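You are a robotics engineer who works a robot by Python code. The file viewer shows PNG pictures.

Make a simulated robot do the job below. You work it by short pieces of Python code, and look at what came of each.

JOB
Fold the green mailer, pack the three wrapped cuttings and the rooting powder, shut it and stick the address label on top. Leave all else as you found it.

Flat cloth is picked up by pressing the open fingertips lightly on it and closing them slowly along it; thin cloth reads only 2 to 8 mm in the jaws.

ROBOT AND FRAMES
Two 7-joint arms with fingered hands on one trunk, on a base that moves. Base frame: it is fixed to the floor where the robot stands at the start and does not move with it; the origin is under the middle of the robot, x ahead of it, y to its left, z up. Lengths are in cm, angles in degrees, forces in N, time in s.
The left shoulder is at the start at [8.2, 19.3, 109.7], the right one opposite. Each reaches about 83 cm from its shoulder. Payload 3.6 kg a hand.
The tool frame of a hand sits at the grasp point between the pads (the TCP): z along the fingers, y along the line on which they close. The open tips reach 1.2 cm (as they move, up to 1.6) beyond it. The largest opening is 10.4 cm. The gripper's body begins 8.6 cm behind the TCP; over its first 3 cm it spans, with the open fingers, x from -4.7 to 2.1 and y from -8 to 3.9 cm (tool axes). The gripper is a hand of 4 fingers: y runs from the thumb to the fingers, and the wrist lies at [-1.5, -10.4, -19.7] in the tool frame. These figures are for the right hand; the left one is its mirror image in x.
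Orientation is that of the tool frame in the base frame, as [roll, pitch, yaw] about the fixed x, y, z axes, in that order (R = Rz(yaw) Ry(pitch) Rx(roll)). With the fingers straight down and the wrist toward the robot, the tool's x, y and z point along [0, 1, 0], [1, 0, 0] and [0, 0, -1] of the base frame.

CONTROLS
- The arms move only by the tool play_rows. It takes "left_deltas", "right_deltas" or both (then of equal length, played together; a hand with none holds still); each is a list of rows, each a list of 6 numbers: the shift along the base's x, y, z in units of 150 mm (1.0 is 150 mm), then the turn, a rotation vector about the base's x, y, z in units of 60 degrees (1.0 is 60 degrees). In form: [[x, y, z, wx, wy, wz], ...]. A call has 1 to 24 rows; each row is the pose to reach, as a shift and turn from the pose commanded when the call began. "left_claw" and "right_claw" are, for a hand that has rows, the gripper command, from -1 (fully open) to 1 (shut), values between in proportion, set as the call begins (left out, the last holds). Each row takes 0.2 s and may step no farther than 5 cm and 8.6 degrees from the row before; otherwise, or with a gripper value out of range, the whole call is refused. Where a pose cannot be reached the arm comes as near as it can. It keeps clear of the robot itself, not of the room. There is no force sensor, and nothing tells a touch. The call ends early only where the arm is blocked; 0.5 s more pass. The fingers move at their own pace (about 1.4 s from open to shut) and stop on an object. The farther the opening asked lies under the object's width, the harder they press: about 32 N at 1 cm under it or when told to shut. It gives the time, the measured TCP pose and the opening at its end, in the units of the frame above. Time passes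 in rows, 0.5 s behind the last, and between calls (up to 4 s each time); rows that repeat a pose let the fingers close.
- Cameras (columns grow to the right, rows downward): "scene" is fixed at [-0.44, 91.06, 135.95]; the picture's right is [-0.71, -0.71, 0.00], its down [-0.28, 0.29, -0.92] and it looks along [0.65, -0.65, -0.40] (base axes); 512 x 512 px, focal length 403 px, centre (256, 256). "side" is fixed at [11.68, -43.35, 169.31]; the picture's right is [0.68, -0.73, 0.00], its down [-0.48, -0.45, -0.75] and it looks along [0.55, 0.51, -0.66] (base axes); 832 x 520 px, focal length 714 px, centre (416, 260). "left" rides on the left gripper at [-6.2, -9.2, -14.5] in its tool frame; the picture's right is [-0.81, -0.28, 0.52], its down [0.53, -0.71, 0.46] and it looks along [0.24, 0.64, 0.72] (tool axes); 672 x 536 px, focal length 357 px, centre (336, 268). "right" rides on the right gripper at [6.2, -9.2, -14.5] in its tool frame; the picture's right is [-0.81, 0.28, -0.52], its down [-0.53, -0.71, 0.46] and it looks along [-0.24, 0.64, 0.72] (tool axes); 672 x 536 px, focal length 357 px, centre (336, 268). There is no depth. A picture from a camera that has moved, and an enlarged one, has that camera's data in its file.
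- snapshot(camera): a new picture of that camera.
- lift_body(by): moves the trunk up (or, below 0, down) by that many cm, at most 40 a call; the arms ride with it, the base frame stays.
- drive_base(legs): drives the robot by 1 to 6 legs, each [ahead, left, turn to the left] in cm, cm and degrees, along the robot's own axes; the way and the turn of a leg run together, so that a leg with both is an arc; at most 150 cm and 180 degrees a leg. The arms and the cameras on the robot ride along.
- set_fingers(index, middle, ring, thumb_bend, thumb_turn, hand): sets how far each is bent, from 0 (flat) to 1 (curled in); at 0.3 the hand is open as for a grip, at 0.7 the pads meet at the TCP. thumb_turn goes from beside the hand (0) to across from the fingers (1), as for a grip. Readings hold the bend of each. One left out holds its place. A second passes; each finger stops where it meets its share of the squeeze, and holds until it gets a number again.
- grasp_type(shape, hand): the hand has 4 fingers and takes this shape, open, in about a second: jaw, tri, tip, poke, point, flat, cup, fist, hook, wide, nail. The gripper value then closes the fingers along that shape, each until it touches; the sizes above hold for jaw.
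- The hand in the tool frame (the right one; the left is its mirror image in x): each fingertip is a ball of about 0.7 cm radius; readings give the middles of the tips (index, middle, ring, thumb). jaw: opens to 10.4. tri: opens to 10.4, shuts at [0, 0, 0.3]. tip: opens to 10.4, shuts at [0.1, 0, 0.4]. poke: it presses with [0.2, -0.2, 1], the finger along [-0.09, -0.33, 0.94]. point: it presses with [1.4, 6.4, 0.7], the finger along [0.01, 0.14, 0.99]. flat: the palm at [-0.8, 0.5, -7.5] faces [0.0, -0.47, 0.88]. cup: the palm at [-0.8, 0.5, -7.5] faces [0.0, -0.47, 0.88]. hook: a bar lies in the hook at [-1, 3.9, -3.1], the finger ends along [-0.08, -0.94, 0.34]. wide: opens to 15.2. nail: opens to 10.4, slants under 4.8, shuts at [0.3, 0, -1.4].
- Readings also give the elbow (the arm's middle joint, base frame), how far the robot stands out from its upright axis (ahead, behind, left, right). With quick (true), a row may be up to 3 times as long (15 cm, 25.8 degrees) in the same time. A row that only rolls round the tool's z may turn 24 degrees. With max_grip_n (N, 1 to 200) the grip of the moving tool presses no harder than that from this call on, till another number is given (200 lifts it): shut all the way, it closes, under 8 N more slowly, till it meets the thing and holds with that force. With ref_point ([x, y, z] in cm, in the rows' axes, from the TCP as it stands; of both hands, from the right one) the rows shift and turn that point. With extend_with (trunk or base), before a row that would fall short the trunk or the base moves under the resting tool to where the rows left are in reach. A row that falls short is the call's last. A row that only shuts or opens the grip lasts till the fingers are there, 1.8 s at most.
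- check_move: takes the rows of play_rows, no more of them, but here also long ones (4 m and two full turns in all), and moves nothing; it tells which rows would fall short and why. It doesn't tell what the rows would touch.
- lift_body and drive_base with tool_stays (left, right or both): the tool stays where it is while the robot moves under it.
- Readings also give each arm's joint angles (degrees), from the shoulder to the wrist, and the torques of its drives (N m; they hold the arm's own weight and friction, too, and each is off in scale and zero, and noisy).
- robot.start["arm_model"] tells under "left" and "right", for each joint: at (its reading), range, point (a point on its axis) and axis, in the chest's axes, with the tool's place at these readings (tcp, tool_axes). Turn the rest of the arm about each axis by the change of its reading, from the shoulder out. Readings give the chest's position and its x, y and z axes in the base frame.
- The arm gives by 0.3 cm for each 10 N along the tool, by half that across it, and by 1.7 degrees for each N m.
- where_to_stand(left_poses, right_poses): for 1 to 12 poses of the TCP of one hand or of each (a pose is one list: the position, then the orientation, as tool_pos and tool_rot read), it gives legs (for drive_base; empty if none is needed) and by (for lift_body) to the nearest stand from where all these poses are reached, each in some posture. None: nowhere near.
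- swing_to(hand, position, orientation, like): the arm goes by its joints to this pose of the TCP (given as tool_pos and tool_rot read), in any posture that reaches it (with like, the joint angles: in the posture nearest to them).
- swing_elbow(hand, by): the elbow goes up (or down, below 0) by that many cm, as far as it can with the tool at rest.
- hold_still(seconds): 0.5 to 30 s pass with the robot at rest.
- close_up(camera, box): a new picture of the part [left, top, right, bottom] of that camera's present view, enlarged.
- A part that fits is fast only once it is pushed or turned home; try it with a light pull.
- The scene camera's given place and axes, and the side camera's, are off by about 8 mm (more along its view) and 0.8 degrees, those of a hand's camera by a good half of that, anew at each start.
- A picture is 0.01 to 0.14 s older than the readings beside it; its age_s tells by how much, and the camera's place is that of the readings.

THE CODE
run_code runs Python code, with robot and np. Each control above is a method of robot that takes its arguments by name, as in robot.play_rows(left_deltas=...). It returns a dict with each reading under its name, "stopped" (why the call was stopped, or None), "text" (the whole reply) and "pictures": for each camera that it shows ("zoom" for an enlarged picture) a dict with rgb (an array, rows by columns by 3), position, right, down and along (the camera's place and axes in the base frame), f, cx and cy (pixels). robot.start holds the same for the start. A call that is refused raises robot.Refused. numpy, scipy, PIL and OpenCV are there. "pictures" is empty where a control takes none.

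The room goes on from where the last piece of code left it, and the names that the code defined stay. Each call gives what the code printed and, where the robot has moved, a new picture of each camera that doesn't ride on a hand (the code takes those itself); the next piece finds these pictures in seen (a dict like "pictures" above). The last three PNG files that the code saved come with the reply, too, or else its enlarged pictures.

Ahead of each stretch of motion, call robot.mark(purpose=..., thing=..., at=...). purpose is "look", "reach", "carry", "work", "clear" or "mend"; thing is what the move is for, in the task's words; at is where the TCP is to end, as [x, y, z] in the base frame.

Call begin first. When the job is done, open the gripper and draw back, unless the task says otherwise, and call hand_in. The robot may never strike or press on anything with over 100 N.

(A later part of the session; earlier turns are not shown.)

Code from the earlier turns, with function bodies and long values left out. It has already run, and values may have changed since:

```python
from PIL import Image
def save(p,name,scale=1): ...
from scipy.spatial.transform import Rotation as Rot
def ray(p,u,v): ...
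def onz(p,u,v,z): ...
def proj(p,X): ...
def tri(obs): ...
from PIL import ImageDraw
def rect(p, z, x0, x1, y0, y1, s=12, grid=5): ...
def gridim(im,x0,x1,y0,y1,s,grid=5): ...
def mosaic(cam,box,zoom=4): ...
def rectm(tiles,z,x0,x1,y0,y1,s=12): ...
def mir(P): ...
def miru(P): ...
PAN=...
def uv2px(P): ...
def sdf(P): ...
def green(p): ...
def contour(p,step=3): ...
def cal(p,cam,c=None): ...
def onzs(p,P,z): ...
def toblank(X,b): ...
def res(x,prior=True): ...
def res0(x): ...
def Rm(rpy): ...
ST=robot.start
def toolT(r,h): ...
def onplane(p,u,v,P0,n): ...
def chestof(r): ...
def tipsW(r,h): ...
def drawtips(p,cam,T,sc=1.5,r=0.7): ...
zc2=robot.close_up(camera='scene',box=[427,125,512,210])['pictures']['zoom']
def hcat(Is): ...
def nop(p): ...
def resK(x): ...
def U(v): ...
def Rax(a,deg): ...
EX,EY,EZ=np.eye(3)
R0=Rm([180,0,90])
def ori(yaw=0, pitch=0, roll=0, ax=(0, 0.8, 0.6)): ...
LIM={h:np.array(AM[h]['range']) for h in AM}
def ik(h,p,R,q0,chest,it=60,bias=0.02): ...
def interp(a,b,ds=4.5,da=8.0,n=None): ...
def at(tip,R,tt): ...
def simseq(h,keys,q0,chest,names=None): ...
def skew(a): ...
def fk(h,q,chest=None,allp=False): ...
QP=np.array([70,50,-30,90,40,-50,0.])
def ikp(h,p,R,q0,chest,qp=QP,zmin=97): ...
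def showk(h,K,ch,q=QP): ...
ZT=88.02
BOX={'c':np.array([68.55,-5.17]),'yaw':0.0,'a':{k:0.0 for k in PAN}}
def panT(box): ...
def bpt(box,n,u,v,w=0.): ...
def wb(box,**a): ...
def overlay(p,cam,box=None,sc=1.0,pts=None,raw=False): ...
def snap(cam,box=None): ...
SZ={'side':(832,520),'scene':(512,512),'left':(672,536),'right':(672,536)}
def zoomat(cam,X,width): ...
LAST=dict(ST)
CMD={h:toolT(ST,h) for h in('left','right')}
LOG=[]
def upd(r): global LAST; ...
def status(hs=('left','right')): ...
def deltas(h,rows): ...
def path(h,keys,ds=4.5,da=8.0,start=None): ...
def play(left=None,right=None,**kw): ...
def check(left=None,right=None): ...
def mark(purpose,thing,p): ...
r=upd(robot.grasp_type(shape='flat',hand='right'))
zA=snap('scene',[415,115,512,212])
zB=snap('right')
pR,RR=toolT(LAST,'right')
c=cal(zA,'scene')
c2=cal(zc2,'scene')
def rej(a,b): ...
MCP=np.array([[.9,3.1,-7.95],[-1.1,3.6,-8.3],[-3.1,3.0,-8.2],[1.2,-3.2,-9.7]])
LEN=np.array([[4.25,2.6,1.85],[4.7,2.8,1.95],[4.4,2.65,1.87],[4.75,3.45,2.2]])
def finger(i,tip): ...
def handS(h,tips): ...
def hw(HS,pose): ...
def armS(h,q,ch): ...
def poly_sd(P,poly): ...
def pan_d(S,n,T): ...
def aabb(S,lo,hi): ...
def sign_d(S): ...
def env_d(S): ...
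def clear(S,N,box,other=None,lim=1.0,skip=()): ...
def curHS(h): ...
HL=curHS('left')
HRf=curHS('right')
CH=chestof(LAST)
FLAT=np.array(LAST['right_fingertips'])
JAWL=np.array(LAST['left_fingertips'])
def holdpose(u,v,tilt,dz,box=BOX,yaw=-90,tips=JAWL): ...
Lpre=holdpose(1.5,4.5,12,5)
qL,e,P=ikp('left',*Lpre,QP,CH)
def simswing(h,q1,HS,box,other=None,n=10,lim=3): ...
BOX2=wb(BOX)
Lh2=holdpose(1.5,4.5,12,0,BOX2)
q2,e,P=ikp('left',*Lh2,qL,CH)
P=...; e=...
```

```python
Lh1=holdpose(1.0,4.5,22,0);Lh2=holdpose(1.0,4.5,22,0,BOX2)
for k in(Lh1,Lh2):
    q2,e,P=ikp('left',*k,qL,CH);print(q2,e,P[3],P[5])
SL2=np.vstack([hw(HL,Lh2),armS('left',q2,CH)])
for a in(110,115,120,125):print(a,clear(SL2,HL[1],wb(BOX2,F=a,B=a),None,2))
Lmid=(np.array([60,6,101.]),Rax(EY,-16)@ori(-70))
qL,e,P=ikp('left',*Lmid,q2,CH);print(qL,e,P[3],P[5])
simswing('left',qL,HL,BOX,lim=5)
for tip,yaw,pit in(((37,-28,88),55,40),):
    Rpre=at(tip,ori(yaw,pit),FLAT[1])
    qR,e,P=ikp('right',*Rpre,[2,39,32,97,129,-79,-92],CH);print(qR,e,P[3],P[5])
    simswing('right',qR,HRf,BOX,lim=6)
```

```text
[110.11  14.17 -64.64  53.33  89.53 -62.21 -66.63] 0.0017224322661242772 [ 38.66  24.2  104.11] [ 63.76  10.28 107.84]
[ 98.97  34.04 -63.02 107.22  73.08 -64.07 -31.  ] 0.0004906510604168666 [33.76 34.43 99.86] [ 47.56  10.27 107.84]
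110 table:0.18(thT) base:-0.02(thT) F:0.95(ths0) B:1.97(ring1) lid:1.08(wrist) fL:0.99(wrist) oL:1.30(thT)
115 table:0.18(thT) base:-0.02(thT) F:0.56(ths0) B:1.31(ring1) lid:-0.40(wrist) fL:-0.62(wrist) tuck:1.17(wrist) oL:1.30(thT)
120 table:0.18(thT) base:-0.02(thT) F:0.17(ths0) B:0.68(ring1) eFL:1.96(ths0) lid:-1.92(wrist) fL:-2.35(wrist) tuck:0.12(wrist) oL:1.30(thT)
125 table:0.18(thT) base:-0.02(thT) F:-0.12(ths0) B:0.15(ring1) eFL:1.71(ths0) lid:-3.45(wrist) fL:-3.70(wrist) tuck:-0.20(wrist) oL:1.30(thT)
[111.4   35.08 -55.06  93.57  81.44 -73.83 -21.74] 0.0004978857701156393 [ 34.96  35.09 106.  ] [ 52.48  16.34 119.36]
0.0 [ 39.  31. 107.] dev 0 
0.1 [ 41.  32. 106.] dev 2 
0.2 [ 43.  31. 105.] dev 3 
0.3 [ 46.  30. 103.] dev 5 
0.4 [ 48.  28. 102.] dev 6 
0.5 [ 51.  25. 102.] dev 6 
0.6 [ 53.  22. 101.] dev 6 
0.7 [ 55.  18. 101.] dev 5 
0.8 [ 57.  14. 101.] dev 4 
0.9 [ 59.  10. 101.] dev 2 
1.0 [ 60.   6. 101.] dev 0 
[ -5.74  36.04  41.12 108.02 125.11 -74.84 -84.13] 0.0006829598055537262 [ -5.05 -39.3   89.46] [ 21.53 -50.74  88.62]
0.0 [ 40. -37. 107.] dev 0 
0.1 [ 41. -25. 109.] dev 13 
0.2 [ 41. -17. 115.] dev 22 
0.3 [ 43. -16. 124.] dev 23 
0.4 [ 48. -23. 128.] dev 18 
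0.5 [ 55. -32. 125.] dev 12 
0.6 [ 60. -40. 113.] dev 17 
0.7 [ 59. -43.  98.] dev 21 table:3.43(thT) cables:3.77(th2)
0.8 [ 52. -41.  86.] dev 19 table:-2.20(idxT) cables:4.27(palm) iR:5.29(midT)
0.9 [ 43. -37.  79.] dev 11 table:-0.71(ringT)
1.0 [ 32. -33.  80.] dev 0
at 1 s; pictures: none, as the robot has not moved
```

```python
q0=np.array(LAST['right_joint angles']);goal=np.array([37,-22,86.3]);best=[]
rng=np.random.default_rng(0)
for i in range(150):
    tip=np.array([rng.uniform(36,48),rng.uniform(-35,-15),rng.uniform(92,112)]);yaw=rng.uniform(20,65);pit=rng.uniform(10,55)
    k=at(tip,ori(yaw,pit),FLAT[1]);qp=np.array([rng.uniform(0,70),rng.uniform(40,80),-10,120,60,-30,-30])
    q,e,P=ikp('right',*k,qp,CH,qp)
    if e>.05 or q[6]<-120 or q[6]>60 or q[3]>139 or q[1]>80 or q[5]>-12:continue
    ps=[fk('right',q0+(q-q0)*s,CH) for s in np.linspace(0,1,15)]
    T=np.array([p+R@FLAT[1] for p,R in ps]);C=np.array([p for p,R in ps])
    L=np.linalg.norm(np.diff(np.vstack([T,goal]),axis=0),axis=1).sum()
    dev=np.linalg.norm(np.cross(C-C[0],U(C[-1]-C[0])),axis=1).max();sink=min(C[0,2],C[-1,2])-C[:,2].min()
    cl=min(env_d(hw(HRf,p))['table'].min() for p in ps)
    best.append((L,dev,sink,cl,tip,yaw,pit,q))
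for b in sorted(best,key=lambda b:b[0])[:14]:print(np.array(b[:4]).round(1),b[4].round(0),round(b[5]),round(b[6]),b[7].round(0))
```

```text
[83.7 27.6  0.   5.1] [ 46. -25.  94.] 40 23 [-15.  57.  48. 132. 101. -47. -35.]
[84.5 29.5  0.  12.5] [ 48. -16. 101.] 54 32 [ 12.  65.  27. 130. 110. -47. -37.]
[85.2 28.1  0.  10.9] [ 48. -19. 102.] 39 49 [ -8.  57.  29. 135. 118. -18. -56.]
[87.8 26.8  0.8  2.9] [ 42. -15.  96.] 63 46 [ -3.  61.  19. 123. 143. -44. -87.]
[88.6 29.7  0.  11.5] [ 47. -23. 100.] 31 47 [ -7.  40.  37. 138.  98. -31. -41.]
[90.6 30.2  0.  11.5] [ 44. -16. 101.] 63 32 [ 10.  59.  33. 127. 119. -60. -48.]
[90.7 26.   0.   5. ] [ 48. -28.  95.] 38 44 [ -9.  50.  35. 120. 128. -36. -72.]
[92.  29.5  0.   9.3] [ 46. -27.  98.] 32 26 [ -8.  48.  53. 137.  94. -56. -24.]
[92.2 30.1  0.  12.7] [ 42. -20. 103.] 57 35 [ -4.  56.  48. 129. 124. -58. -50.]
[93.2 28.9  0.   8.4] [ 40. -23.  99.] 53 37 [-17.  49.  54. 129. 128. -57. -63.]
[93.3 29.5  0.  16.2] [ 43. -15. 109.] 55 50 [ 11.  47.  36. 138. 117. -49. -41.]
[94.9 27.5  0.   6.5] [ 46. -30.  95.] 29 29 [ -7.  40.  50. 133.  93. -53. -33.]
[95.1 28.7  0.4  2.1] [ 42. -19.  95.] 58 50 [  4.  38.  28. 120. 126. -60. -75.]
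[95.4 28.8  0.   9. ] [ 46. -25. 101.] 47 48 [  3.  44.  38. 121. 125. -52. -64.]
at 1 s; pictures: none, as the robot has not moved
```

```python
FD=U([0,.78,.63])
def fo(yaw,el,roll):
    # flat right hand: fingers point at yaw / elevation; roll 0 palm down, 90 palm left, 180 palm up
    return Rax(EZ,yaw)@Rax(EY,-(el+np.degrees(np.arctan2(FD[2],FD[1]))))@R0@Rax(FD,roll)
print((fo(0,0,0)@FD),(fo(0,0,90)@np.array([1,0,0])))
import re
def chk(h,keys):
    t=robot.check_move(**{h+'_deltas':deltas(h,[k[:2] for k in keys])})['text']
    return t.split('\n')[0][:230]
for roll in(45,70,90,120,150):
  for yaw in(35,50,65):
    ks=[at((38,-27,90),fo(yaw-15,-5,roll),FLAT[0]),at((37.5,-20,86.3),fo(yaw,5,roll),FLAT[0]),at((39,-12,86.3),fo(yaw,5,roll),FLAT[0]),at((40.5,-12,92),fo(yaw,0,roll),FLAT[0]),at((45.5,-12,94),fo(yaw,-5,roll),FLAT[0])]
    print(roll,yaw,chk('right',ks))
```

```text
[ 1. -0.  0.] [-0. -0.  1.]
45 35 right hand would fall short: row 1, 2, 3, 4, 5 (row 1: joint 4 at its end (1 is at the shoulder); short by 13.9 cm and 27.0 degrees; another posture of the arm reaches the last pose; with extend_with the robot looks for a place fr
45 50 right hand would fall short: row 1, 2, 3, 4, 5 (row 1: joint 1, 7 at its end (1 is at the shoulder); short by 10.4 cm and 22.0 degrees; another posture of the arm reaches the last pose; with extend_with the robot looks for a place
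45 65 right hand would fall short: row 1, 2, 3, 4, 5 (row 1: joint 1, 7 at its end (1 is at the shoulder); short by 13.6 cm and 32.0 degrees; another posture of the arm reaches the last pose; with extend_with the robot looks for a place
70 35 right hand would fall short: row 1, 2, 3, 4, 5 (row 1: joint 2, 4, 7 at its end (1 is at the shoulder); short by 4.3 cm and 11.0 degrees; another posture of the arm reaches the last pose; with extend_with the robot looks for a pla
70 50 right hand would fall short: row 1, 2, 3, 4, 5 (row 1: joint 1, 2, 7 at its end (1 is at the shoulder); short by 5.1 cm and 14.0 degrees; another posture of the arm reaches the last pose; with extend_with the robot looks for a pla
70 65 right hand would fall short: row 1, 2, 3, 4, 5 (row 1: joint 1, 7 at its end (1 is at the shoulder); short by 8.9 cm and 26.0 degrees; another posture of the arm reaches the last pose; with extend_with the robot looks for a place 
90 35 right hand would fall short: row 1, 2, 3, 4, 5 (row 1: joint 2, 7 at its end (1 is at the shoulder); short by 2.9 cm and 10.0 degrees; another posture of the arm reaches the last pose; with extend_with the robot looks for a place 
90 50 right hand would fall short: row 1, 2, 3, 4, 5 (row 1: joint 2, 7 at its end (1 is at the shoulder); short by 1.9 cm and 7.0 degrees; another posture of the arm reaches the last pose; with extend_with the robot looks for a place f
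90 65 right hand would fall short: row 1, 2, 3, 4, 5 (row 1: joint 1, 7 at its end (1 is at the shoulder); short by 1.8 cm and 7.0 degrees; another posture of the arm reaches the last pose; with extend_with the robot looks for a place f
120 35 right hand would fall short: row 1, 2, 3, 4, 5 (row 1: joint 2, 7 at its end (1 is at the shoulder); short by 1.2 cm and 6.0 degrees; the last pose is in reach with the trunk moved by 5.0 cm; with extend_with the robot looks for a
120 50 right hand would fall short: row 2, 3, 4, 5 (row 2: joint 3, 7 at its end (1 is at the shoulder); short by 5.1 cm and 16.0 degrees; another posture of the arm reaches the last pose; with extend_with the robot looks for a place fro
120 65 right hand would fall short: row 2, 3, 4, 5 (row 2: joint 3, 7 at its end (1 is at the shoulder); short by 5.1 cm and 17.0 degrees; another posture of the arm reaches the last pose; with extend_with the robot looks for a place fro
150 35 right hand would fall short: row 1, 2, 3, 4, 5 (row 1: joint 2, 3, 4 at its end (1 is at the shoulder); short by 0.6 cm and 3.0 degrees; the last pose is in reach with the trunk moved by 5.0 cm; with extend_with the robot looks fo
150 50 right hand would fall short: row 2, 3, 4, 5 (row 2: joint 3, 7 at its end (1 is at the shoulder); short by 4.9 cm and 18.0 degrees; another posture of the arm reaches the last pose; with extend_with the robot looks for a place fro
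150 65 right hand would fall short: row 2, 3, 4, 5 (row 2: joint 3, 7 at its end (1 is at the shoulder); short by 3.5 cm and 12.0 degrees; another posture of the arm reaches the last pose; with extend_with the robot looks for a place fro
at 1 s; pictures: scene, side
```

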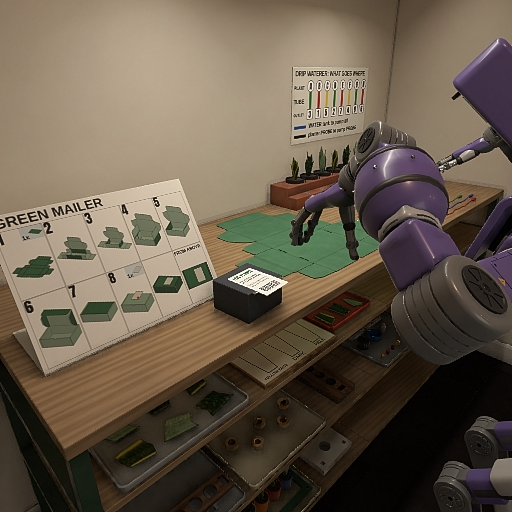

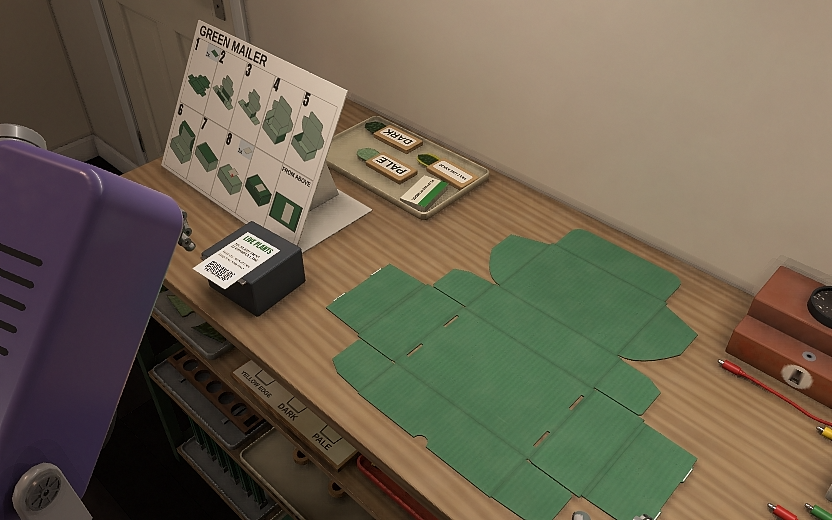

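```python
def margin(h,q): return np.minimum(q-LIM[h][:,0],LIM[h][:,1]-q)
def ikm(h,p,R,q0,chest,it=30):
    q=np.array(q0,float);lo,hi=LIM[h].T
    for k in range(it):
        t,Rt,P,A=fk(h,q,chest,True)
        e=np.r_[(p-t)/30,Rot.from_matrix(R@Rt.T).as_rotvec()]
        if np.linalg.norm(e)<1e-3:break
        J=np.vstack([np.cross(A,t-P).T/30,A.T])
        dq=J.T@np.linalg.solve(J@J.T+1e-3*np.eye(6),e);dq*=min(1,0.25/max(1e-9,abs(dq).max()))
        q=np.clip(q+np.degrees(dq),lo,hi)
    return q,np.linalg.norm(p-t)+np.linalg.norm(e[3:])*30,P
def follow(h,keys,q,ch=None,verbose=False):
    ch=ch or CH;cur=fk(h,q,ch);mm=np.full(7,999.);we=0;tot=0;Q=[]
    for k in keys:
        for p,R in interp(cur,k[:2]):
            q1,e,P=ikm(h,p,R,q,ch);tot+=abs(q1-q).max();q=q1;mm=np.minimum(mm,margin(h,q));we=max(we,e)
        cur=k[:2];Q.append(q)
        if verbose:print('  ',q.round(0),'e %.1f'%e,'elb',P[3].round(0),'wr',P[5].round(0))
    return Q,mm,we,tot
res_=[]
for roll in(90,120,150,180):
  for yaw in(35,50,65):
    ks=[at((38,-24,90),fo(yaw,0,roll),FLAT[1]),at((39,-12,86.3),fo(yaw,5,roll),FLAT[1]),at((40.5,-12,92),fo(yaw,0,roll),FLAT[1]),at((45.5,-12,94),fo(yaw,-5,roll),FLAT[1])]
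    for seed in([10,40,20,110,-50,60,-170],[20,60,-10,110,-20,50,-150],[10,35,20,110,-80,60,-100]):
        q,e,P=ikp('right',*ks[0],seed,CH,np.array(seed))
        Q,mm,we,tot=follow('right',ks,q)
        print(roll,yaw,q.round(0),round(e,1),'end',Q[-1].round(0),'minmargin',mm.min().round(0),mm.argmin()+1,round(we,1))
```

```text
90 35 [ -14.   19.   41.  131.  -53.   64. -172.] 0.0 end [  16.   -1.   27.  144.  -99.   78. -134.] minmargin 0.0 4 3.9
90 35 [ -14.   19.   41.  131.  -53.   64. -172.] 0.0 end [  16.   -1.   27.  144.  -99.   78. -134.] minmargin 0.0 4 3.9
90 35 [ -14.   19.   41.  131.  -53.   64. -172.] 0.0 end [  16.   -1.   27.  144.  -99.   78. -134.] minmargin 0.0 4 3.9
90 50 [  -5.   30.   40.  119.  -47.   79. -172.] 0.0 end [  19.   22.   24.  135.  -78.   73. -139.] minmargin 0.0 7 0.3
90 50 [  -5.   30.   40.  119.  -47.   79. -172.] 0.0 end [  19.   22.   24.  135.  -78.   73. -139.] minmargin 0.0 7 0.3
90 50 [  -5.   30.   40.  119.  -47.   79. -172.] 0.0 end [  19.   22.   24.  135.  -78.   73. -139.] minmargin 0.0 7 0.3
90 65 [   7.   39.   34.  106.  -44.   94. -172.] 0.0 end [  28.   33.   18.  120.  -63.   80. -147.] minmargin 0.0 7 0.1
90 65 [   7.   39.   34.  106.  -44.   94. -172.] 0.0 end [  28.   33.   18.  120.  -63.   80. -147.] minmargin 0.0 7 0.1
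90 65 [  10.   34.   36.  106.  -47.   98. -168.] 0.0 end [  28.   32.   18.  120.  -63.   80. -147.] minmargin 0.0 7 0.0
120 35 [ -28.   34.   36.  131.  -26.   50. -168.] 0.0 end [  -6.   59.    9.  144.  -53.    4. -137.] minmargin 0.0 4 4.6
120 35 [ -30.   36.   35.  131.  -22.   48. -172.] 0.0 end [  -6.   59.    9.  144.  -53.    4. -137.] minmargin 0.0 4 4.6
120 35 [ -21.   26.   38.  131.  -36.   55. -157.] 0.0 end [  -6.   58.    9.  144.  -65.    6. -125.] minmargin 0.0 4 4.6
120 50 [ -14.   38.   37.  119.  -32.   70. -155.] 0.0 end [   4.   52.   15.  135.  -47.   36. -135.] minmargin 8.0 4 0.0
120 50 [ -27.   51.   35.  119.  -16.   63. -172.] 0.0 end [   0.   61.   13.  135.  -32.   29. -149.] minmargin 0.0 7 0.0
120 50 [  -7.   30.   39.  119.  -39.   75. -147.] 0.0 end [   9.   40.   18.  135.  -61.   47. -123.] minmargin 8.0 4 0.0
120 65 [   3.   41.   32.  106.  -35.   89. -147.] 0.0 end [  22.   45.   12.  121.  -48.   64. -130.] minmargin 20.0 7 0.0
120 65 [ -10.   57.   28.  106.  -19.   80. -164.] 0.0 end [  18.   67.    2.  121.  -23.   50. -152.] minmargin 1.0 7 0.0
120 65 [   9.   34.   36.  106.  -41.   94. -140.] 0.0 end [  26.   35.   17.  121.  -56.   72. -122.] minmargin 20.0 4 0.0
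150 35 [ -29.   34.   35.  131.  -16.   46. -147.] 0.0 end [  -5.   55.    8.  144.  -23.    2. -140.] minmargin 0.0 4 5.2
150 35 [ -41.   48.   34.  131.    8.   45. -172.] 0.0 end [  -5.   55.    8.  144.   -7.    2. -156.] minmargin 0.0 4 5.2
150 35 [ -22.   26.   37.  131.  -29.   51. -134.] 0.0 end [  -5.   54.    9.  144.  -48.    2. -115.] minmargin 0.0 4 5.2
150 50 [ -15.   38.   36.  119.  -25.   65. -130.] 0.0 end [   3.   53.   14.  136.  -37.   28. -115.] minmargin 7.0 4 0.0
150 50 [ -29.   52.   35.  119.   -6.   60. -150.] 0.0 end [  -4.   67.   13.  136.   -3.   23. -148.] minmargin 7.0 4 0.0
150 50 [  -8.   30.   39.  119.  -34.   70. -120.] 0.0 end [   7.   42.   17.  136.  -54.   37. -100.] minmargin 7.0 4 0.0
150 65 [   2.   41.   32.  107.  -29.   83. -119.] 0.0 end [  20.   47.   12.  122.  -42.   55. -105.] minmargin 20.0 4 0.0
150 65 [ -12.   57.   28.  107.  -13.   76. -138.] 0.0 end [  16.   67.    2.  122.  -15.   45. -130.] minmargin 20.0 4 0.0
150 65 [   8.   34.   36.  107.  -36.   88. -111.] 0.0 end [ 24.  37.  16. 122. -52.  64. -96.] minmargin 20.0 4 0.0
180 35 [ -30.   35.   34.  132.   -7.   41. -126.] 0.0 end [  -4.   49.    9.  144.  -11.   -3. -125.] minmargin 0.0 4 6.6
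180 35 [ -42.   48.   33.  132.   19.   43. -152.] 0.0 end [  -3.   48.    9.  144.   26.   -3. -162.] minmargin 0.0 4 6.6
180 35 [ -23.   26.   36.  132.  -23.   44. -109.] 0.0 end [ -4.  51.   8. 144. -36.  -4. -99.] minmargin 0.0 4 6.5
180 50 [ -17.   38.   36.  120.  -19.   58. -105.] 0.0 end [  1.  55.  14. 137. -29.  20. -95.] minmargin 6.0 4 0.0
180 50 [ -31.   52.   35.  120.    2.   55. -126.] 0.0 end [  -4.   65.   13.  137.    6.   17. -128.] minmargin 6.0 4 0.0
180 50 [-10.  30.  39. 120. -30.  62. -93.] 0.0 end [  5.  46.  16. 137. -50.  26. -75.] minmargin 6.0 4 0.0
180 65 [ -1.  42.  33. 108. -26.  75. -92.] 0.0 end [ 18.  50.  11. 123. -38.  46. -79.] minmargin 18.0 4 0.0
180 65 [ -14.   57.   29.  108.   -8.   70. -111.] 0.0 end [  13.   68.    3.  123.   -8.   38. -107.] minmargin 18.0 4 0.0
180 65 [  6.  34.  36. 108. -34.  80. -83.] 0.0 end [ 21.  39.  16. 123. -51.  54. -68.] minmargin 18.0 4 0.0
at 1 s; pictures: none, as the robot has not moved
```

```python
M_=FLAT[1]
seqA=[at((38,-24,90),fo(65,0,120),M_),at((39,-12,85),fo(65,5,120),M_),at((45.5,-12,93),fo(65,-5,120),M_),at((44,-27,100),fo(55,-15,140),M_),
 at((72.7,-21.8,88.9),fo(56,-32,180),M_),at((74,-19,89),fo(60,-25,180),M_),at((70,-18,98),fo(75,-15,170),M_),at((56.5,-17,102),fo(90,-10,160),M_),
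 at((63,-23,92.5),fo(85,-25,150),M_),at((55,-15,92.5),fo(70,-25,150),M_),at((42,-23,92.5),fo(50,-25,150),M_),at((50,-15,92.5),fo(70,-25,150),M_),at((45.8,-24,86.5),fo(40,5,150),M_),at((50,-18,100),fo(60,-20,150),M_)]
print('A');Q,mm,we,tot=follow('right',seqA,np.array([3,41,32,106,-35,89,-147.]),verbose=True);print(mm,we,tot)
seqB=[at((38,-24,90),fo(55,0,0),M_),at((39,-12,86.3),fo(60,5,0),M_),at((45.5,-12,93),fo(60,-5,0),M_),at((44,-27,100),fo(55,-15,40),M_),at((58,-27,100),fo(55,-25,110),M_),
 at((72.7,-21.8,88.9),fo(56,-32,180),M_),at((74,-19,89),fo(60,-25,180),M_),at((70,-18,98),fo(75,-15,140),M_),at((56.5,-17,102),fo(90,-10,90),M_),
 at((63,-23,92.5),fo(85,-35,30),M_),at((55,-15,92.5),fo(70,-25,0),M_),at((42,-23,92.5),fo(50,-25,0),M_),at((50,-15,92.5),fo(70,-25,0),M_),at((45.8,-24,86.5),fo(40,5,0),M_),at((50,-18,100),fo(60,-20,0),M_),(np.array([51,-17,91.5]),ori(80,0))]
print('B');Q,mm,we,tot=follow('right',seqB,np.array([-5.7,36,41,108,125,-75,-84.]),verbose=True);print(mm,we,tot)
```

```text
A
   [   3.   41.   32.  106.  -35.   89. -147.] e 0.0 elb [ -1. -41.  89.] wr [ 27. -49.  89.]
   [   8.   29.   14.  112.  -46.   78. -154.] e 0.0 elb [ -1. -35.  84.] wr [ 28. -37.  82.]
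   [  22.   43.   12.  120.  -49.   65. -130.] e 0.0 elb [  7. -41.  87.] wr [ 35. -37.  95.]
   [   4.   56.   48.  117.  -37.   69. -100.] e 0.0 elb [  2. -46.  95.] wr [ 29. -49. 106.]
   [ 94.  44. -44.  56. -57.  60. -69.] e 0.0 elb [ 30. -40. 100.] wr [ 59. -41. 102.]
   [ 95.  37. -40.  44. -52.  65. -80.] e 0.0 elb [ 32. -37.  99.] wr [ 61. -41. 100.]
   [109.  30. -38.  19. -47.  95. -98.] e 0.0 elb [ 36. -33. 105.] wr [ 63. -44. 104.]
   [ 89.  46. -28.  62. -34.  96. -92.] e 0.0 elb [ 29. -41.  99.] wr [ 57. -44. 106.]
   [ 111.   32.  -41.   12.  -58.  115. -126.] e 0.4 elb [ 36. -34. 106.] wr [ 61. -48. 103.]
   [ 65.  61. -25.  99. -45.  62. -95.] e 0.0 elb [ 19. -46.  98.] wr [ 47. -39. 103.]
   [-16.  56.  51. 132. -47.  50. -90.] e 0.0 elb [ -2. -46.  98.] wr [ 26. -43. 103.]
   [ -11.  107.   22.  110.   10.   47. -140.] e 0.0 elb [ 17. -49. 115.] wr [ 42. -39. 103.]
   [ -10.   58.    9.  111.   10.   51. -172.] e 0.0 elb [ -0. -46.  96.] wr [ 25. -42.  83.]
   [ -32.   87.   63.  118.  -12.   42. -111.] e 0.0 elb [ 10. -51. 109.] wr [ 37. -41. 108.]
[ 33.47  40.08  84.09   9.61 105.85   0.     0.  ] 0.3889377890240058 698.2253716025649
B
   [ -7.  36.  40. 118. 122. -68. -77.] e 0.0 elb [ -5. -39.  90.] wr [ 23. -47.  91.]
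   [  1.  30.  17. 122. 111. -58. -80.] e 0.0 elb [ -3. -36.  86.] wr [ 26. -36.  85.]
   [ 16.  49.  14. 127. 102. -53. -50.] e 0.0 elb [  5. -43.  90.] wr [ 32. -36.  97.]
   [  2.  60.  50. 116. 127. -78. -13.] e 0.0 elb [  3. -48.  97.] wr [ 30. -49. 108.]
   [-22. 100.  52.  91. 164. -61.  32.] e 1.0 elb [ 15. -50. 113.] wr [ 44. -48. 111.]
   [-64. 130.  88.  56. 164. -50.  94.] e 0.0 elb [ 30. -41. 107.] wr [ 59. -41. 103.]
   [-66. 136.  98.  46. 164. -57.  87.] e 8.3 elb [ 33. -39. 106.] wr [ 61. -41. 104.]
   [ -65.  147.  104.   13.  164. -101.   47.] e 8.6 elb [ 36. -34. 107.] wr [ 60. -49. 104.]
   [ -66.  126.  100.   58.  164. -101.    0.] e 0.2 elb [ 29. -43. 107.] wr [ 58. -44. 107.]
   [ -59.  140.   93.   29.  130. -101.  -65.] e 0.0 elb [ 34. -37. 109.] wr [ 62. -45. 109.]
   [-66. 107.  93. 100. 129. -52. -61.] e 0.0 elb [ 20. -48. 108.] wr [ 47. -38. 105.]
   [-66.  68.  86. 133. 122. -38. -50.] e 0.0 elb [ -1. -49. 111.] wr [ 27. -42. 105.]
   [-64.  99.  89. 111. 128. -48. -59.] e 0.0 elb [ 16. -50. 109.] wr [ 42. -38. 105.]
   [ -14.   58.   15.  115.  164.  -27. -117.] e 0.0 elb [ -1. -46.  97.] wr [ 25. -42.  85.]
   [-48.  89.  82. 118. 129. -47. -48.] e 0.0 elb [ 11. -51. 110.] wr [ 38. -40. 110.]
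   [-48. 122.  81. 100. 120. -60. -46.] e 0.0 elb [ 27. -44. 112.] wr [ 51. -28. 111.]
[ 0.    0.   42.27 11.05  0.    1.66 54.85] 8.89625364925411 782.4829386482444
at 1 s; pictures: none, as the robot has not moved
```

```python
def chs(dx,dy,dz):
    pitch=32.8*(1-dz/24.);return (CH[0]+[dx-dz*.3,dy,dz],Rax(EY,pitch))
for dz,dx in((0,3),(8,6),(8,10),(14,10),(14,14),(20,14)):
    ch=chs(dx,0,dz);print('dz',dz,'dx',dx)
    for nm,seq,seed in(('A',seqA,[3,41,32,106,-35,89,-147.]),('B',seqB,[-5.7,36,41,108,125,-75,-84.])):
        seed=np.array(seed);seed[0]-=dz*1.3
        q,e,P=ikp('right',*seq[0],seed,ch,seed)
        Q,mm,we,tot=follow('right',seq,q,ch);Q=np.array(Q)
        print(' ',nm,'margins',mm.round(0),'err %.1f tot %d'%(we,tot),'q2',Q[:,1].round(0),'q6',Q[:,5].round(0))
```

```text
dz 0 dx 3
  A margins [ 19.   9.  91.   9. 117.  16.  15.] err 0.0 tot 599 q2 [ 40.  29.  44.  53. 134. 137. 138. 124. 135. 109.  49. 101.  36.  80.] q6 [90. 79. 64. 69. 49. 57. 83. 90. 99. 49. 54. 45. 56. 44.]
  B margins [ 0. 12. 42.  7.  0. 10. 53.] err 10.8 tot 725 q2 [ 34.  30.  50.  58.  93. 123. 128. 135. 119. 129. 102.  61.  94.  55.  83. 118.] q6 [-68. -58. -50. -78. -61. -44. -50. -87. -96. -95. -50. -39. -47. -29. -46. -65.]
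dz 8 dx 6
  A margins [ 23.  51. 100.  14. 112.   9.   2.] err 0.0 tot 609 q2 [40. 28. 39. 49. 47. 40. 38. 50. 41. 63. 54. 74. 43. 81.] q6 [ 93.  85.  69.  69.  54.  61.  86.  93. 106.  57.  45.  50.  62.  41.]
  B margins [ 0. 14. 54. 12.  0. 18.  0.] err 49.4 tot 766 q2 [ 34.  27.  44.  55.  94. 121. 123. 131. 120. 132. 106.  63.  98.  95.  84. 118.] q6 [-67. -60. -49. -70. -56. -39. -42. -82. -93. -81. -36. -34. -34. -43. -36. -47.]
dz 8 dx 10
  A margins [ 17.  48.  93.  11. 114.  16.   0.] err 0.0 tot 568 q2 [39. 25. 36. 44. 55. 48. 46. 57. 50. 70. 46. 86. 39. 73.] q6 [94. 87. 71. 73. 48. 54. 79. 88. 99. 52. 50. 44. 66. 42.]
  B margins [ 0. 24. 60.  8.  0. 24. 40.] err 36.5 tot 700 q2 [ 33.  27.  45.  52.  84. 115. 117. 123. 113. 121.  99.  55.  90.  47.  76. 112.] q6 [-67. -59. -46. -69. -57. -35. -38. -77. -89. -76. -35. -36. -35. -39. -37. -47.]
dz 14 dx 10
  A margins [ 37.  35. 103.  20.  88.   4.   0.] err 0.3 tot 481 q2 [36. 12. 17. 31. 34. 29. 30. 36. 35. 37. 27. 41. 14. 45.] q6 [ 99. 103.  91.  87.  65.  71.  94. 104. 111.  78.  70.  74.  85.  63.]
  B margins [ 0. 15. 64. 17.  0. 24.  0.] err 60.1 tot 762 q2 [ 33.  25.  40.  54.  93. 114. 114. 125. 121. 132. 111.  60. 105.  94.  83. 121.] q6 [-68. -63. -48. -65. -53. -29. -32. -76. -90. -72. -27. -31. -23. -30. -29. -32.]
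dz 14 dx 14
  A margins [35. 29. 96. 18. 84.  5.  0.] err 0.4 tot 436 q2 [31.  6. 10. 24. 34. 29. 31. 35. 37. 33. 18. 34.  8. 36.] q6 [104. 109.  98.  93.  66.  71.  92. 104. 110.  82.  79.  80.  91.  70.]
  B margins [ 0. 21. 68. 14.  0. 28.  0.] err 56.3 tot 764 q2 [ 32.  25.  41.  51.  84. 109. 111. 120. 115. 126. 104.  52.  97.  94.  75. 116.] q6 [-69. -63. -46. -64. -54. -26. -31. -74. -86. -65. -25. -34. -23. -37. -32. -31.]
dz 20 dx 14
  A margins [36. 24. 96. 24. 63.  0.  0.] err 7.7 tot 488 q2 [22.  4.  1. 14. 18. 17. 21. 25. 30. 23. 13. 23.  8. 25.] q6 [115. 115. 110. 107.  79.  82. 104. 115. 113.  90.  85.  89.  99.  81.]
  B margins [ 0. 13. 99. 25.  0. 11. 37.] err 3.8 tot 749 q2 [ 32.  23.  36.  55.  79.  46.  36.  36.  51.  46.  61.  64.  69.  32.  84. 134.] q6 [ -71.  -67.  -49.  -61.  -55.  -50.  -62.  -94. -100.  -89.  -48.  -22.  -38.  -56.  -24.  -13.]
at 1 s; pictures: none, as the robot has not moved
```

```python
mark('reach','green mailer',[39.4,31.5,118.8])
r=upd(robot.lift_body(by=12));print(r['text'])
CH=chestof(LAST)
for h in CMD: CMD[h]=toolT(LAST,h)
```

```text
t: 2.9
left_tool_pos: [39.49, 31.38, 118.69]
left_tool_rot: [-179.5, 0.0, 89.9]
left_grip_width: 10.38
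left_shape: jaw
left_bend: [0.3, 0.3, 0.3, 0.3, 0.97]
left_fingertips: [[-0.62, 5.8, 0.29], [1.18, 5.99, 0.43], [2.83, 5.94, 0.01], [0.02, -5.84, 0.21]]
left_joint angles: [37.6, 105.3, 12.5, 128.1, 95.1, -73.2, 41.9]
left_joint torques: [6.99, 10.17, 9.16, -2.64, -0.45, 0.32, -0.07]
left_elbow: [6.25, 49.38, 131.43]
right_tool_pos: [39.97, -37.02, 118.6]
right_tool_rot: [-180.0, 0.0, 90.0]
right_grip_width: 9.6
right_shape: flat
right_bend: [0.0, 0.01, 0.0, 0.7, 0.0]
right_fingertips: [[1.21, 9.59, -2.53], [-1.08, 10.59, -1.87], [-3.29, 9.73, -2.39], [4.01, 5.7, -4.72]]
right_joint angles: [72.2, 92.1, -16.3, 120.9, -90.3, 85.4, -149.6]
right_joint torques: [5.5, 7.88, 9.41, -1.19, -0.15, -0.33, -0.12]
right_elbow: [7.39, -50.57, 124.73]
trunk travel left (down, up): [-44.9, 8.8]
robot x, y, heading: [-0.1, -0.45, 0.1]
stands out: [51.6, 26.0, 56.7, 57.0]
chest position: [3.87, 0.08, 122.96]
chest axes: [[0.9197, 0.0, -0.3927], [0.0, 1.0, 0.0001], [0.3927, 0.0, 0.9197]]
at 3 s; pictures: scene, side
```

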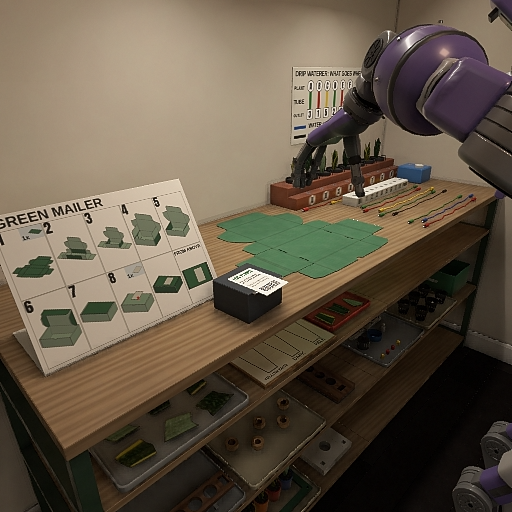

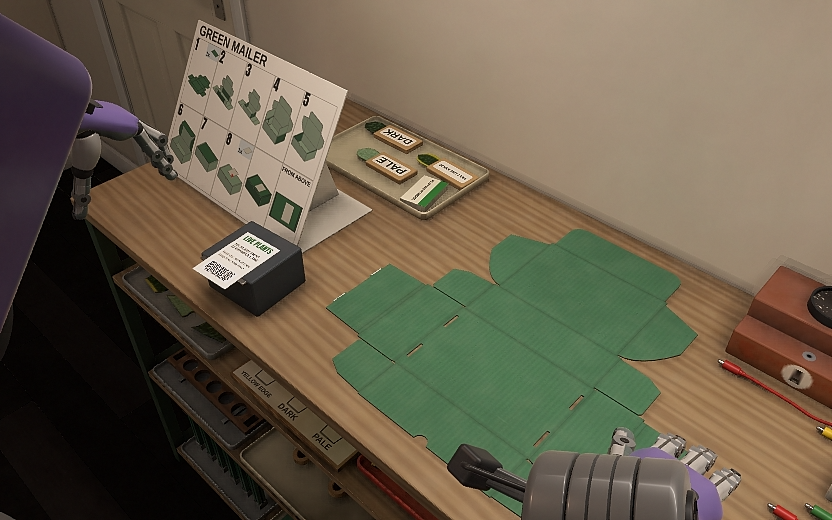

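```python
mark('reach','green mailer',[49.5,28.4,118.7])
r=upd(robot.drive_base(legs=[[10,-3,0]]));print(r['text'])
CH=chestof(LAST)
for h in CMD: CMD[h]=toolT(LAST,h)
FLAT=np.array(LAST['right_fingertips']);HRf=curHS('right');M_=FLAT[1]
for h in CMD: print(h,fk(h,LAST[h+'_joint angles'],CH)[0]-CMD[h][0])
zA=zoomat('side',tipsW(LAST,'left').mean(0),25);zB=snap('right');zC=snap('left')
hcat([overlay(zB,'right',BOX,1,tipsW(LAST,'right')),overlay(zC,'left',BOX,1,tipsW(LAST,'left'))]).save('b.png')
zD=zoomat('scene',tipsW(LAST,'left').mean(0),25)
hcat([overlay(zA,'side',None,1,hw(HL,CMD['left'])),overlay(zD,'scene',None,1,hw(HL,CMD['left']))]).save('a.png')
```

```text
t: 4.7
left_tool_pos: [49.33, 28.48, 118.82]
left_tool_rot: [-179.8, 0.0, 90.1]
left_grip_width: 10.38
left_shape: jaw
left_bend: [0.3, 0.3, 0.3, 0.3, 0.97]
left_fingertips: [[-0.62, 5.8, 0.29], [1.18, 5.99, 0.43], [2.83, 5.94, 0.01], [0.02, -5.84, 0.21]]
left_joint angles: [38.0, 105.1, 12.4, 128.0, 95.2, -73.5, 41.7]
left_joint torques: [6.69, 10.39, 8.58, -2.31, -0.61, 0.36, -0.02]
left_elbow: [15.98, 46.06, 131.19]
right_tool_pos: [50.15, -39.71, 118.84]
right_tool_rot: [179.9, 0.0, 90.1]
right_grip_width: 9.6
right_shape: flat
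right_bend: [0.0, 0.01, 0.0, 0.7, 0.0]
right_fingertips: [[1.21, 9.59, -2.53], [-1.08, 10.59, -1.87], [-3.29, 9.73, -2.39], [4.01, 5.7, -4.72]]
right_joint angles: [72.4, 92.1, -16.3, 120.9, -90.3, 85.5, -149.6]
right_joint torques: [5.22, 7.98, 8.93, -1.14, -0.25, -0.44, -0.08]
right_elbow: [17.5, -53.4, 124.51]
trunk travel left (down, up): [-45.1, 8.5]
robot x, y, heading: [9.87, -3.01, 0.1]
stands out: [51.6, 26.0, 56.7, 57.0]
chest position: [13.87, -2.96, 122.94]
chest axes: [[0.9199, 0.0015, -0.3921], [-0.0018, 1.0, -0.0002], [0.3921, 0.0009, 0.9199]]
left [ 0.01  0.04 -0.1 ]
right [-0.02 -0.15 -0.07]
at 5 s; pictures: scene, side, b.png, a.png
```

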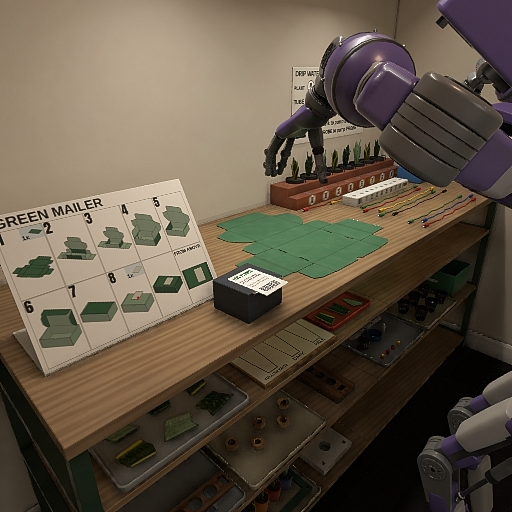

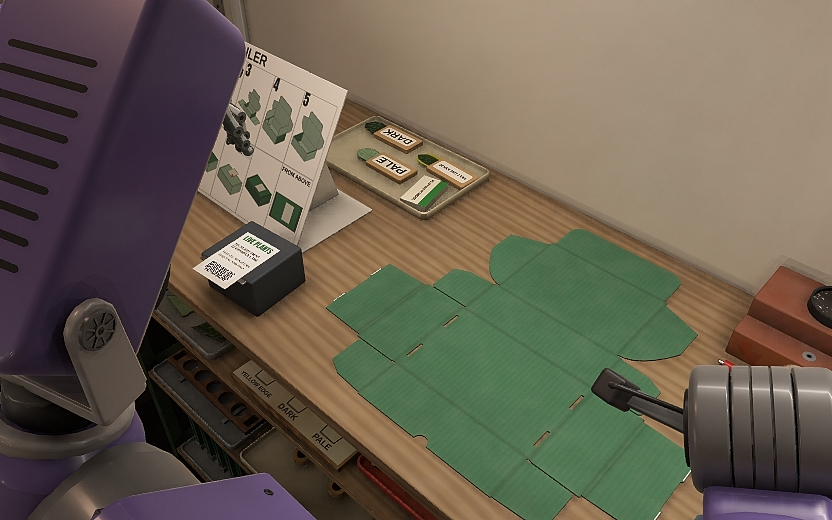

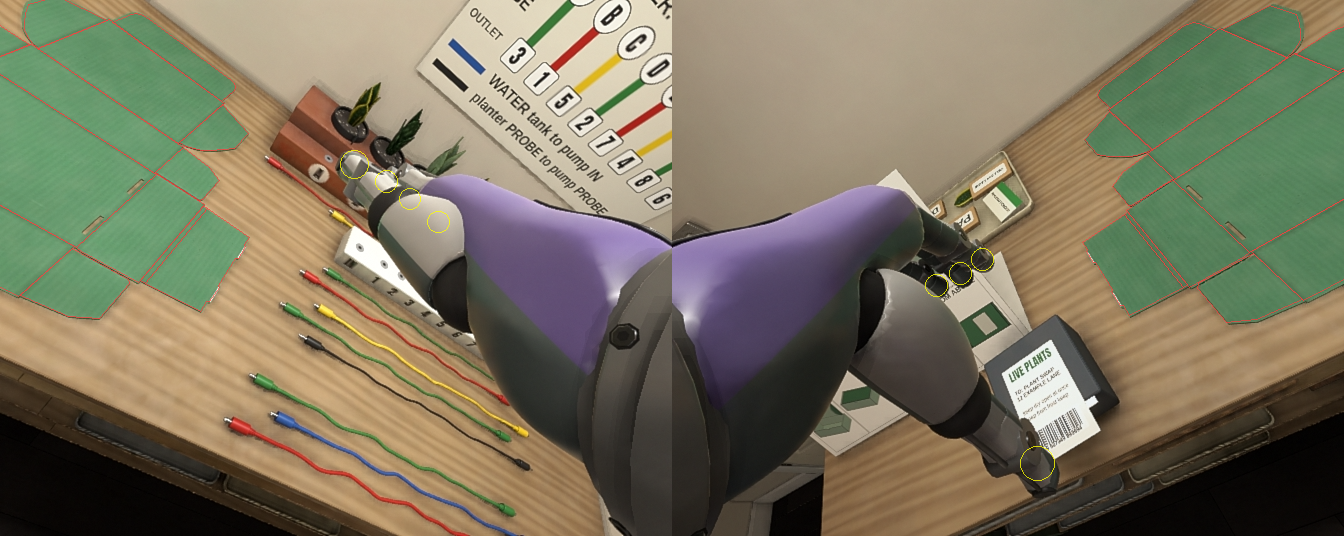

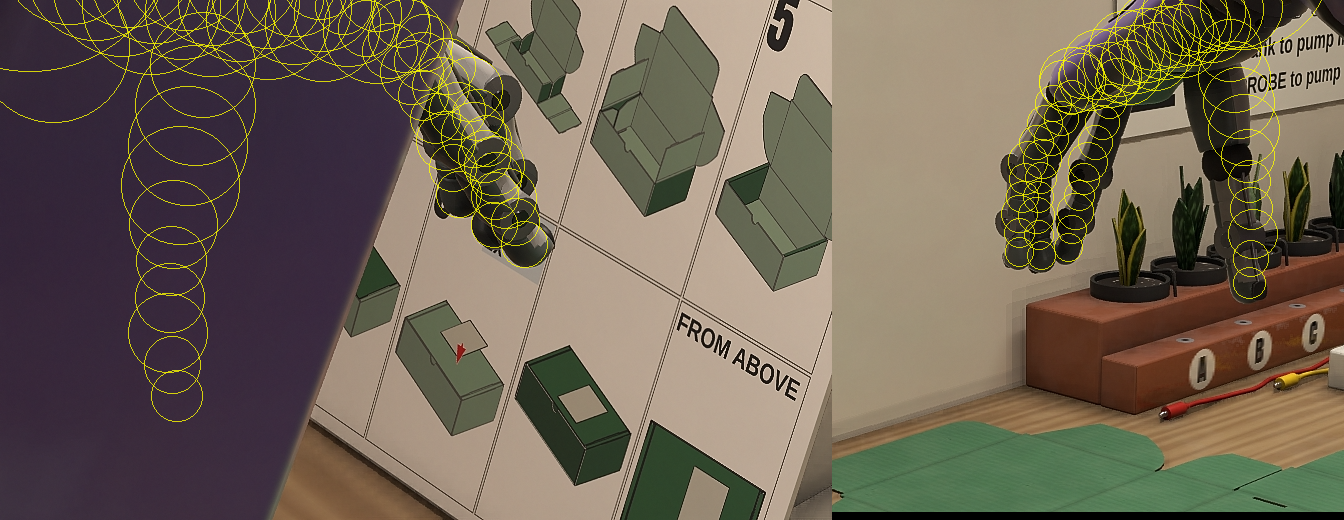

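```python
LEN[3]=[4.7,3.42,2.19];HL=curHS('left');HRf=curHS('right')
Lpre=holdpose(1.0,4.5,22,4)
qp=np.array([75,35,-40,80,80,-60,-30.])
qL,e,P=ikp('left',*Lpre,qp,CH,qp);print(qL,e,P[3],P[5])
simswing('left',qL,HL,BOX,lim=5)
follow('left',[Lh1,Lh2],qL,verbose=True)
for tip,yaw,el,roll in(((38,-24,92),50,-5,175),):
    Rpre=at(tip,fo(yaw,el,roll),M_);seed=np.array([-15,38,30,115,-30,65,-100.])
    qR,e,P=ikp('right',*Rpre,seed,CH,seed);print(qR,e,P[3],P[5])
    simswing('right',qR,HRf,BOX2,lim=6)
    follow('right',[at((36,-14,85),fo(50,5,180),M_),at((38.5,-5,85),fo(50,5,180),M_),at((45.5,-5,93),fo(50,-5,180),M_)],qR,verbose=True)
```

```text
[ 83.38  27.45 -61.18  80.6   77.98 -57.56 -56.58] 0.00025690769242441626 [ 41.42  28.45 109.06] [ 63.76  10.28 111.83]
0.0 [ 49.  29. 119.] dev 0 
0.1 [ 51.  30. 117.] dev 3 
0.2 [ 54.  31. 114.] dev 6 
0.3 [ 56.  30. 111.] dev 8 
0.4 [ 59.  29. 107.] dev 10 
0.5 [ 61.  26. 104.] dev 11 
0.6 [ 64.  22. 101.] dev 10 disp:4.79(thT)
0.7 [66. 17. 98.] dev 9 
0.8 [68. 11. 96.] dev 7 
0.9 [69.  5. 94.] dev 4 table:4.70(thT) oL:4.50(thT)
1.0 [70. -1. 93.] dev 0 table:4.18(thT) base:3.98(thT) oL:4.35(thT)
   [ 80.  26. -62.  77.  77. -54. -60.] e 0.0 elb [ 41.  28. 107.] wr [ 64.  10. 108.]
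   [ 68.  43. -65. 119.  56. -54. -30.] e 0.0 elb [ 34.  36. 106.] wr [ 48.  10. 108.]
[ -38.15   34.26   25.89  116.43  -21.42   64.06 -128.67] 0.00015149839069910834 [ -4.94 -40.87 107.8 ] [ 20.02 -44.87  93.7 ]
0.0 [ 50. -40. 119.] dev 0 
0.1 [ 50. -34. 114.] dev 4 
0.2 [ 48. -30. 110.] dev 8 
0.3 [ 46. -25. 107.] dev 10 
0.4 [ 43. -22. 106.] dev 11 
0.5 [ 41. -20. 105.] dev 12 
0.6 [ 40. -20. 105.] dev 12 
0.7 [ 39. -20. 104.] dev 10 
0.8 [ 38. -22. 104.] dev 8 F:5.52(ringT) eFR:5.28(ring2)
0.9 [ 36. -25. 102.] dev 5 F:5.17(ringT) eFR:4.07(ring2) oR:5.79(idx2)
1.0 [ 34. -29. 101.] dev 0 eFR:3.09(midT)
   [ -25.   22.    4.  102.  -26.   71. -140.] e 0.0 elb [ -4. -34. 101.] wr [ 18. -35.  82.]
   [ -20.   16.   -7.  106.  -34.   60. -142.] e 0.0 elb [ -3. -30.  98.] wr [ 21. -26.  82.]
   [ -15.   32.  -10.  132.  -43.   26. -118.] e 0.0 elb [  2. -38.  99.] wr [ 27. -26.  95.]
at 5 s; pictures: none, as the robot has not moved
```

```python
def rpy(R): return [float(x) for x in Rot.from_matrix(R).as_euler('xyz',degrees=True)]
def swing(h,k,q):
    r=upd(robot.swing_to(hand=h,position=[float(x) for x in k[0]],orientation=rpy(k[1]),like=[float(x) for x in q]))
    CMD[h]=(np.array(k[0]),k[1]) if not r.get('stopped') else toolT(r,h)
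    global CH;CH=chestof(LAST)
    return r
Lpre=holdpose(1.0,4.5,22,6);qL,e,P=ikp('left',*Lpre,qp,CH,qp)
mark('reach','green mailer, floor',Lh1[0])
r=swing('left',Lpre,qL);print(qL);status(['left'])
zC=snap('left');overlay(zC,'left',BOX,1.5,tipsW(LAST,'left')).save('a.png')
zD=zoomat('scene',tipsW(LAST,'left').mean(0),28);zA=zoomat('side',tipsW(LAST,'left').mean(0),35)
hcat([overlay(zA,'side',BOX,1,tipsW(LAST,'left')),overlay(zD,'scene',BOX,1,tipsW(LAST,'left'))]).save('b.png')
print(chk('left',[holdpose(1,4.5,22,-.3),holdpose(1,4.5,22,-.3,BOX2)]))
```

```text
[ 84.97  27.71 -60.38  81.85  78.29 -59.61 -55.04]
left pos [69.64 -0.67 95.2 ] dev [-0.09  0.01 -0.06] rot dev [-0.03 -0.18  0.06] w 10.38 
   q [ 83.4  27.  -57.6  82.3  76.3 -61.3 -55.1] tau [18.68  0.8   9.85  3.87  0.44  0.54  0.04] elb [41.49, 28.31, 109.0] 
   tips [[69.18, -6.48, 94.86], [70.9, -6.66, 95.41], [72.27, -6.58, 96.42], [69.73, 5.16, 94.85]]
t 7.6 chest [13.93, -3.01, 122.82]
every row is in reach
at 8 s; pictures: scene, side, a.png, b.png
```

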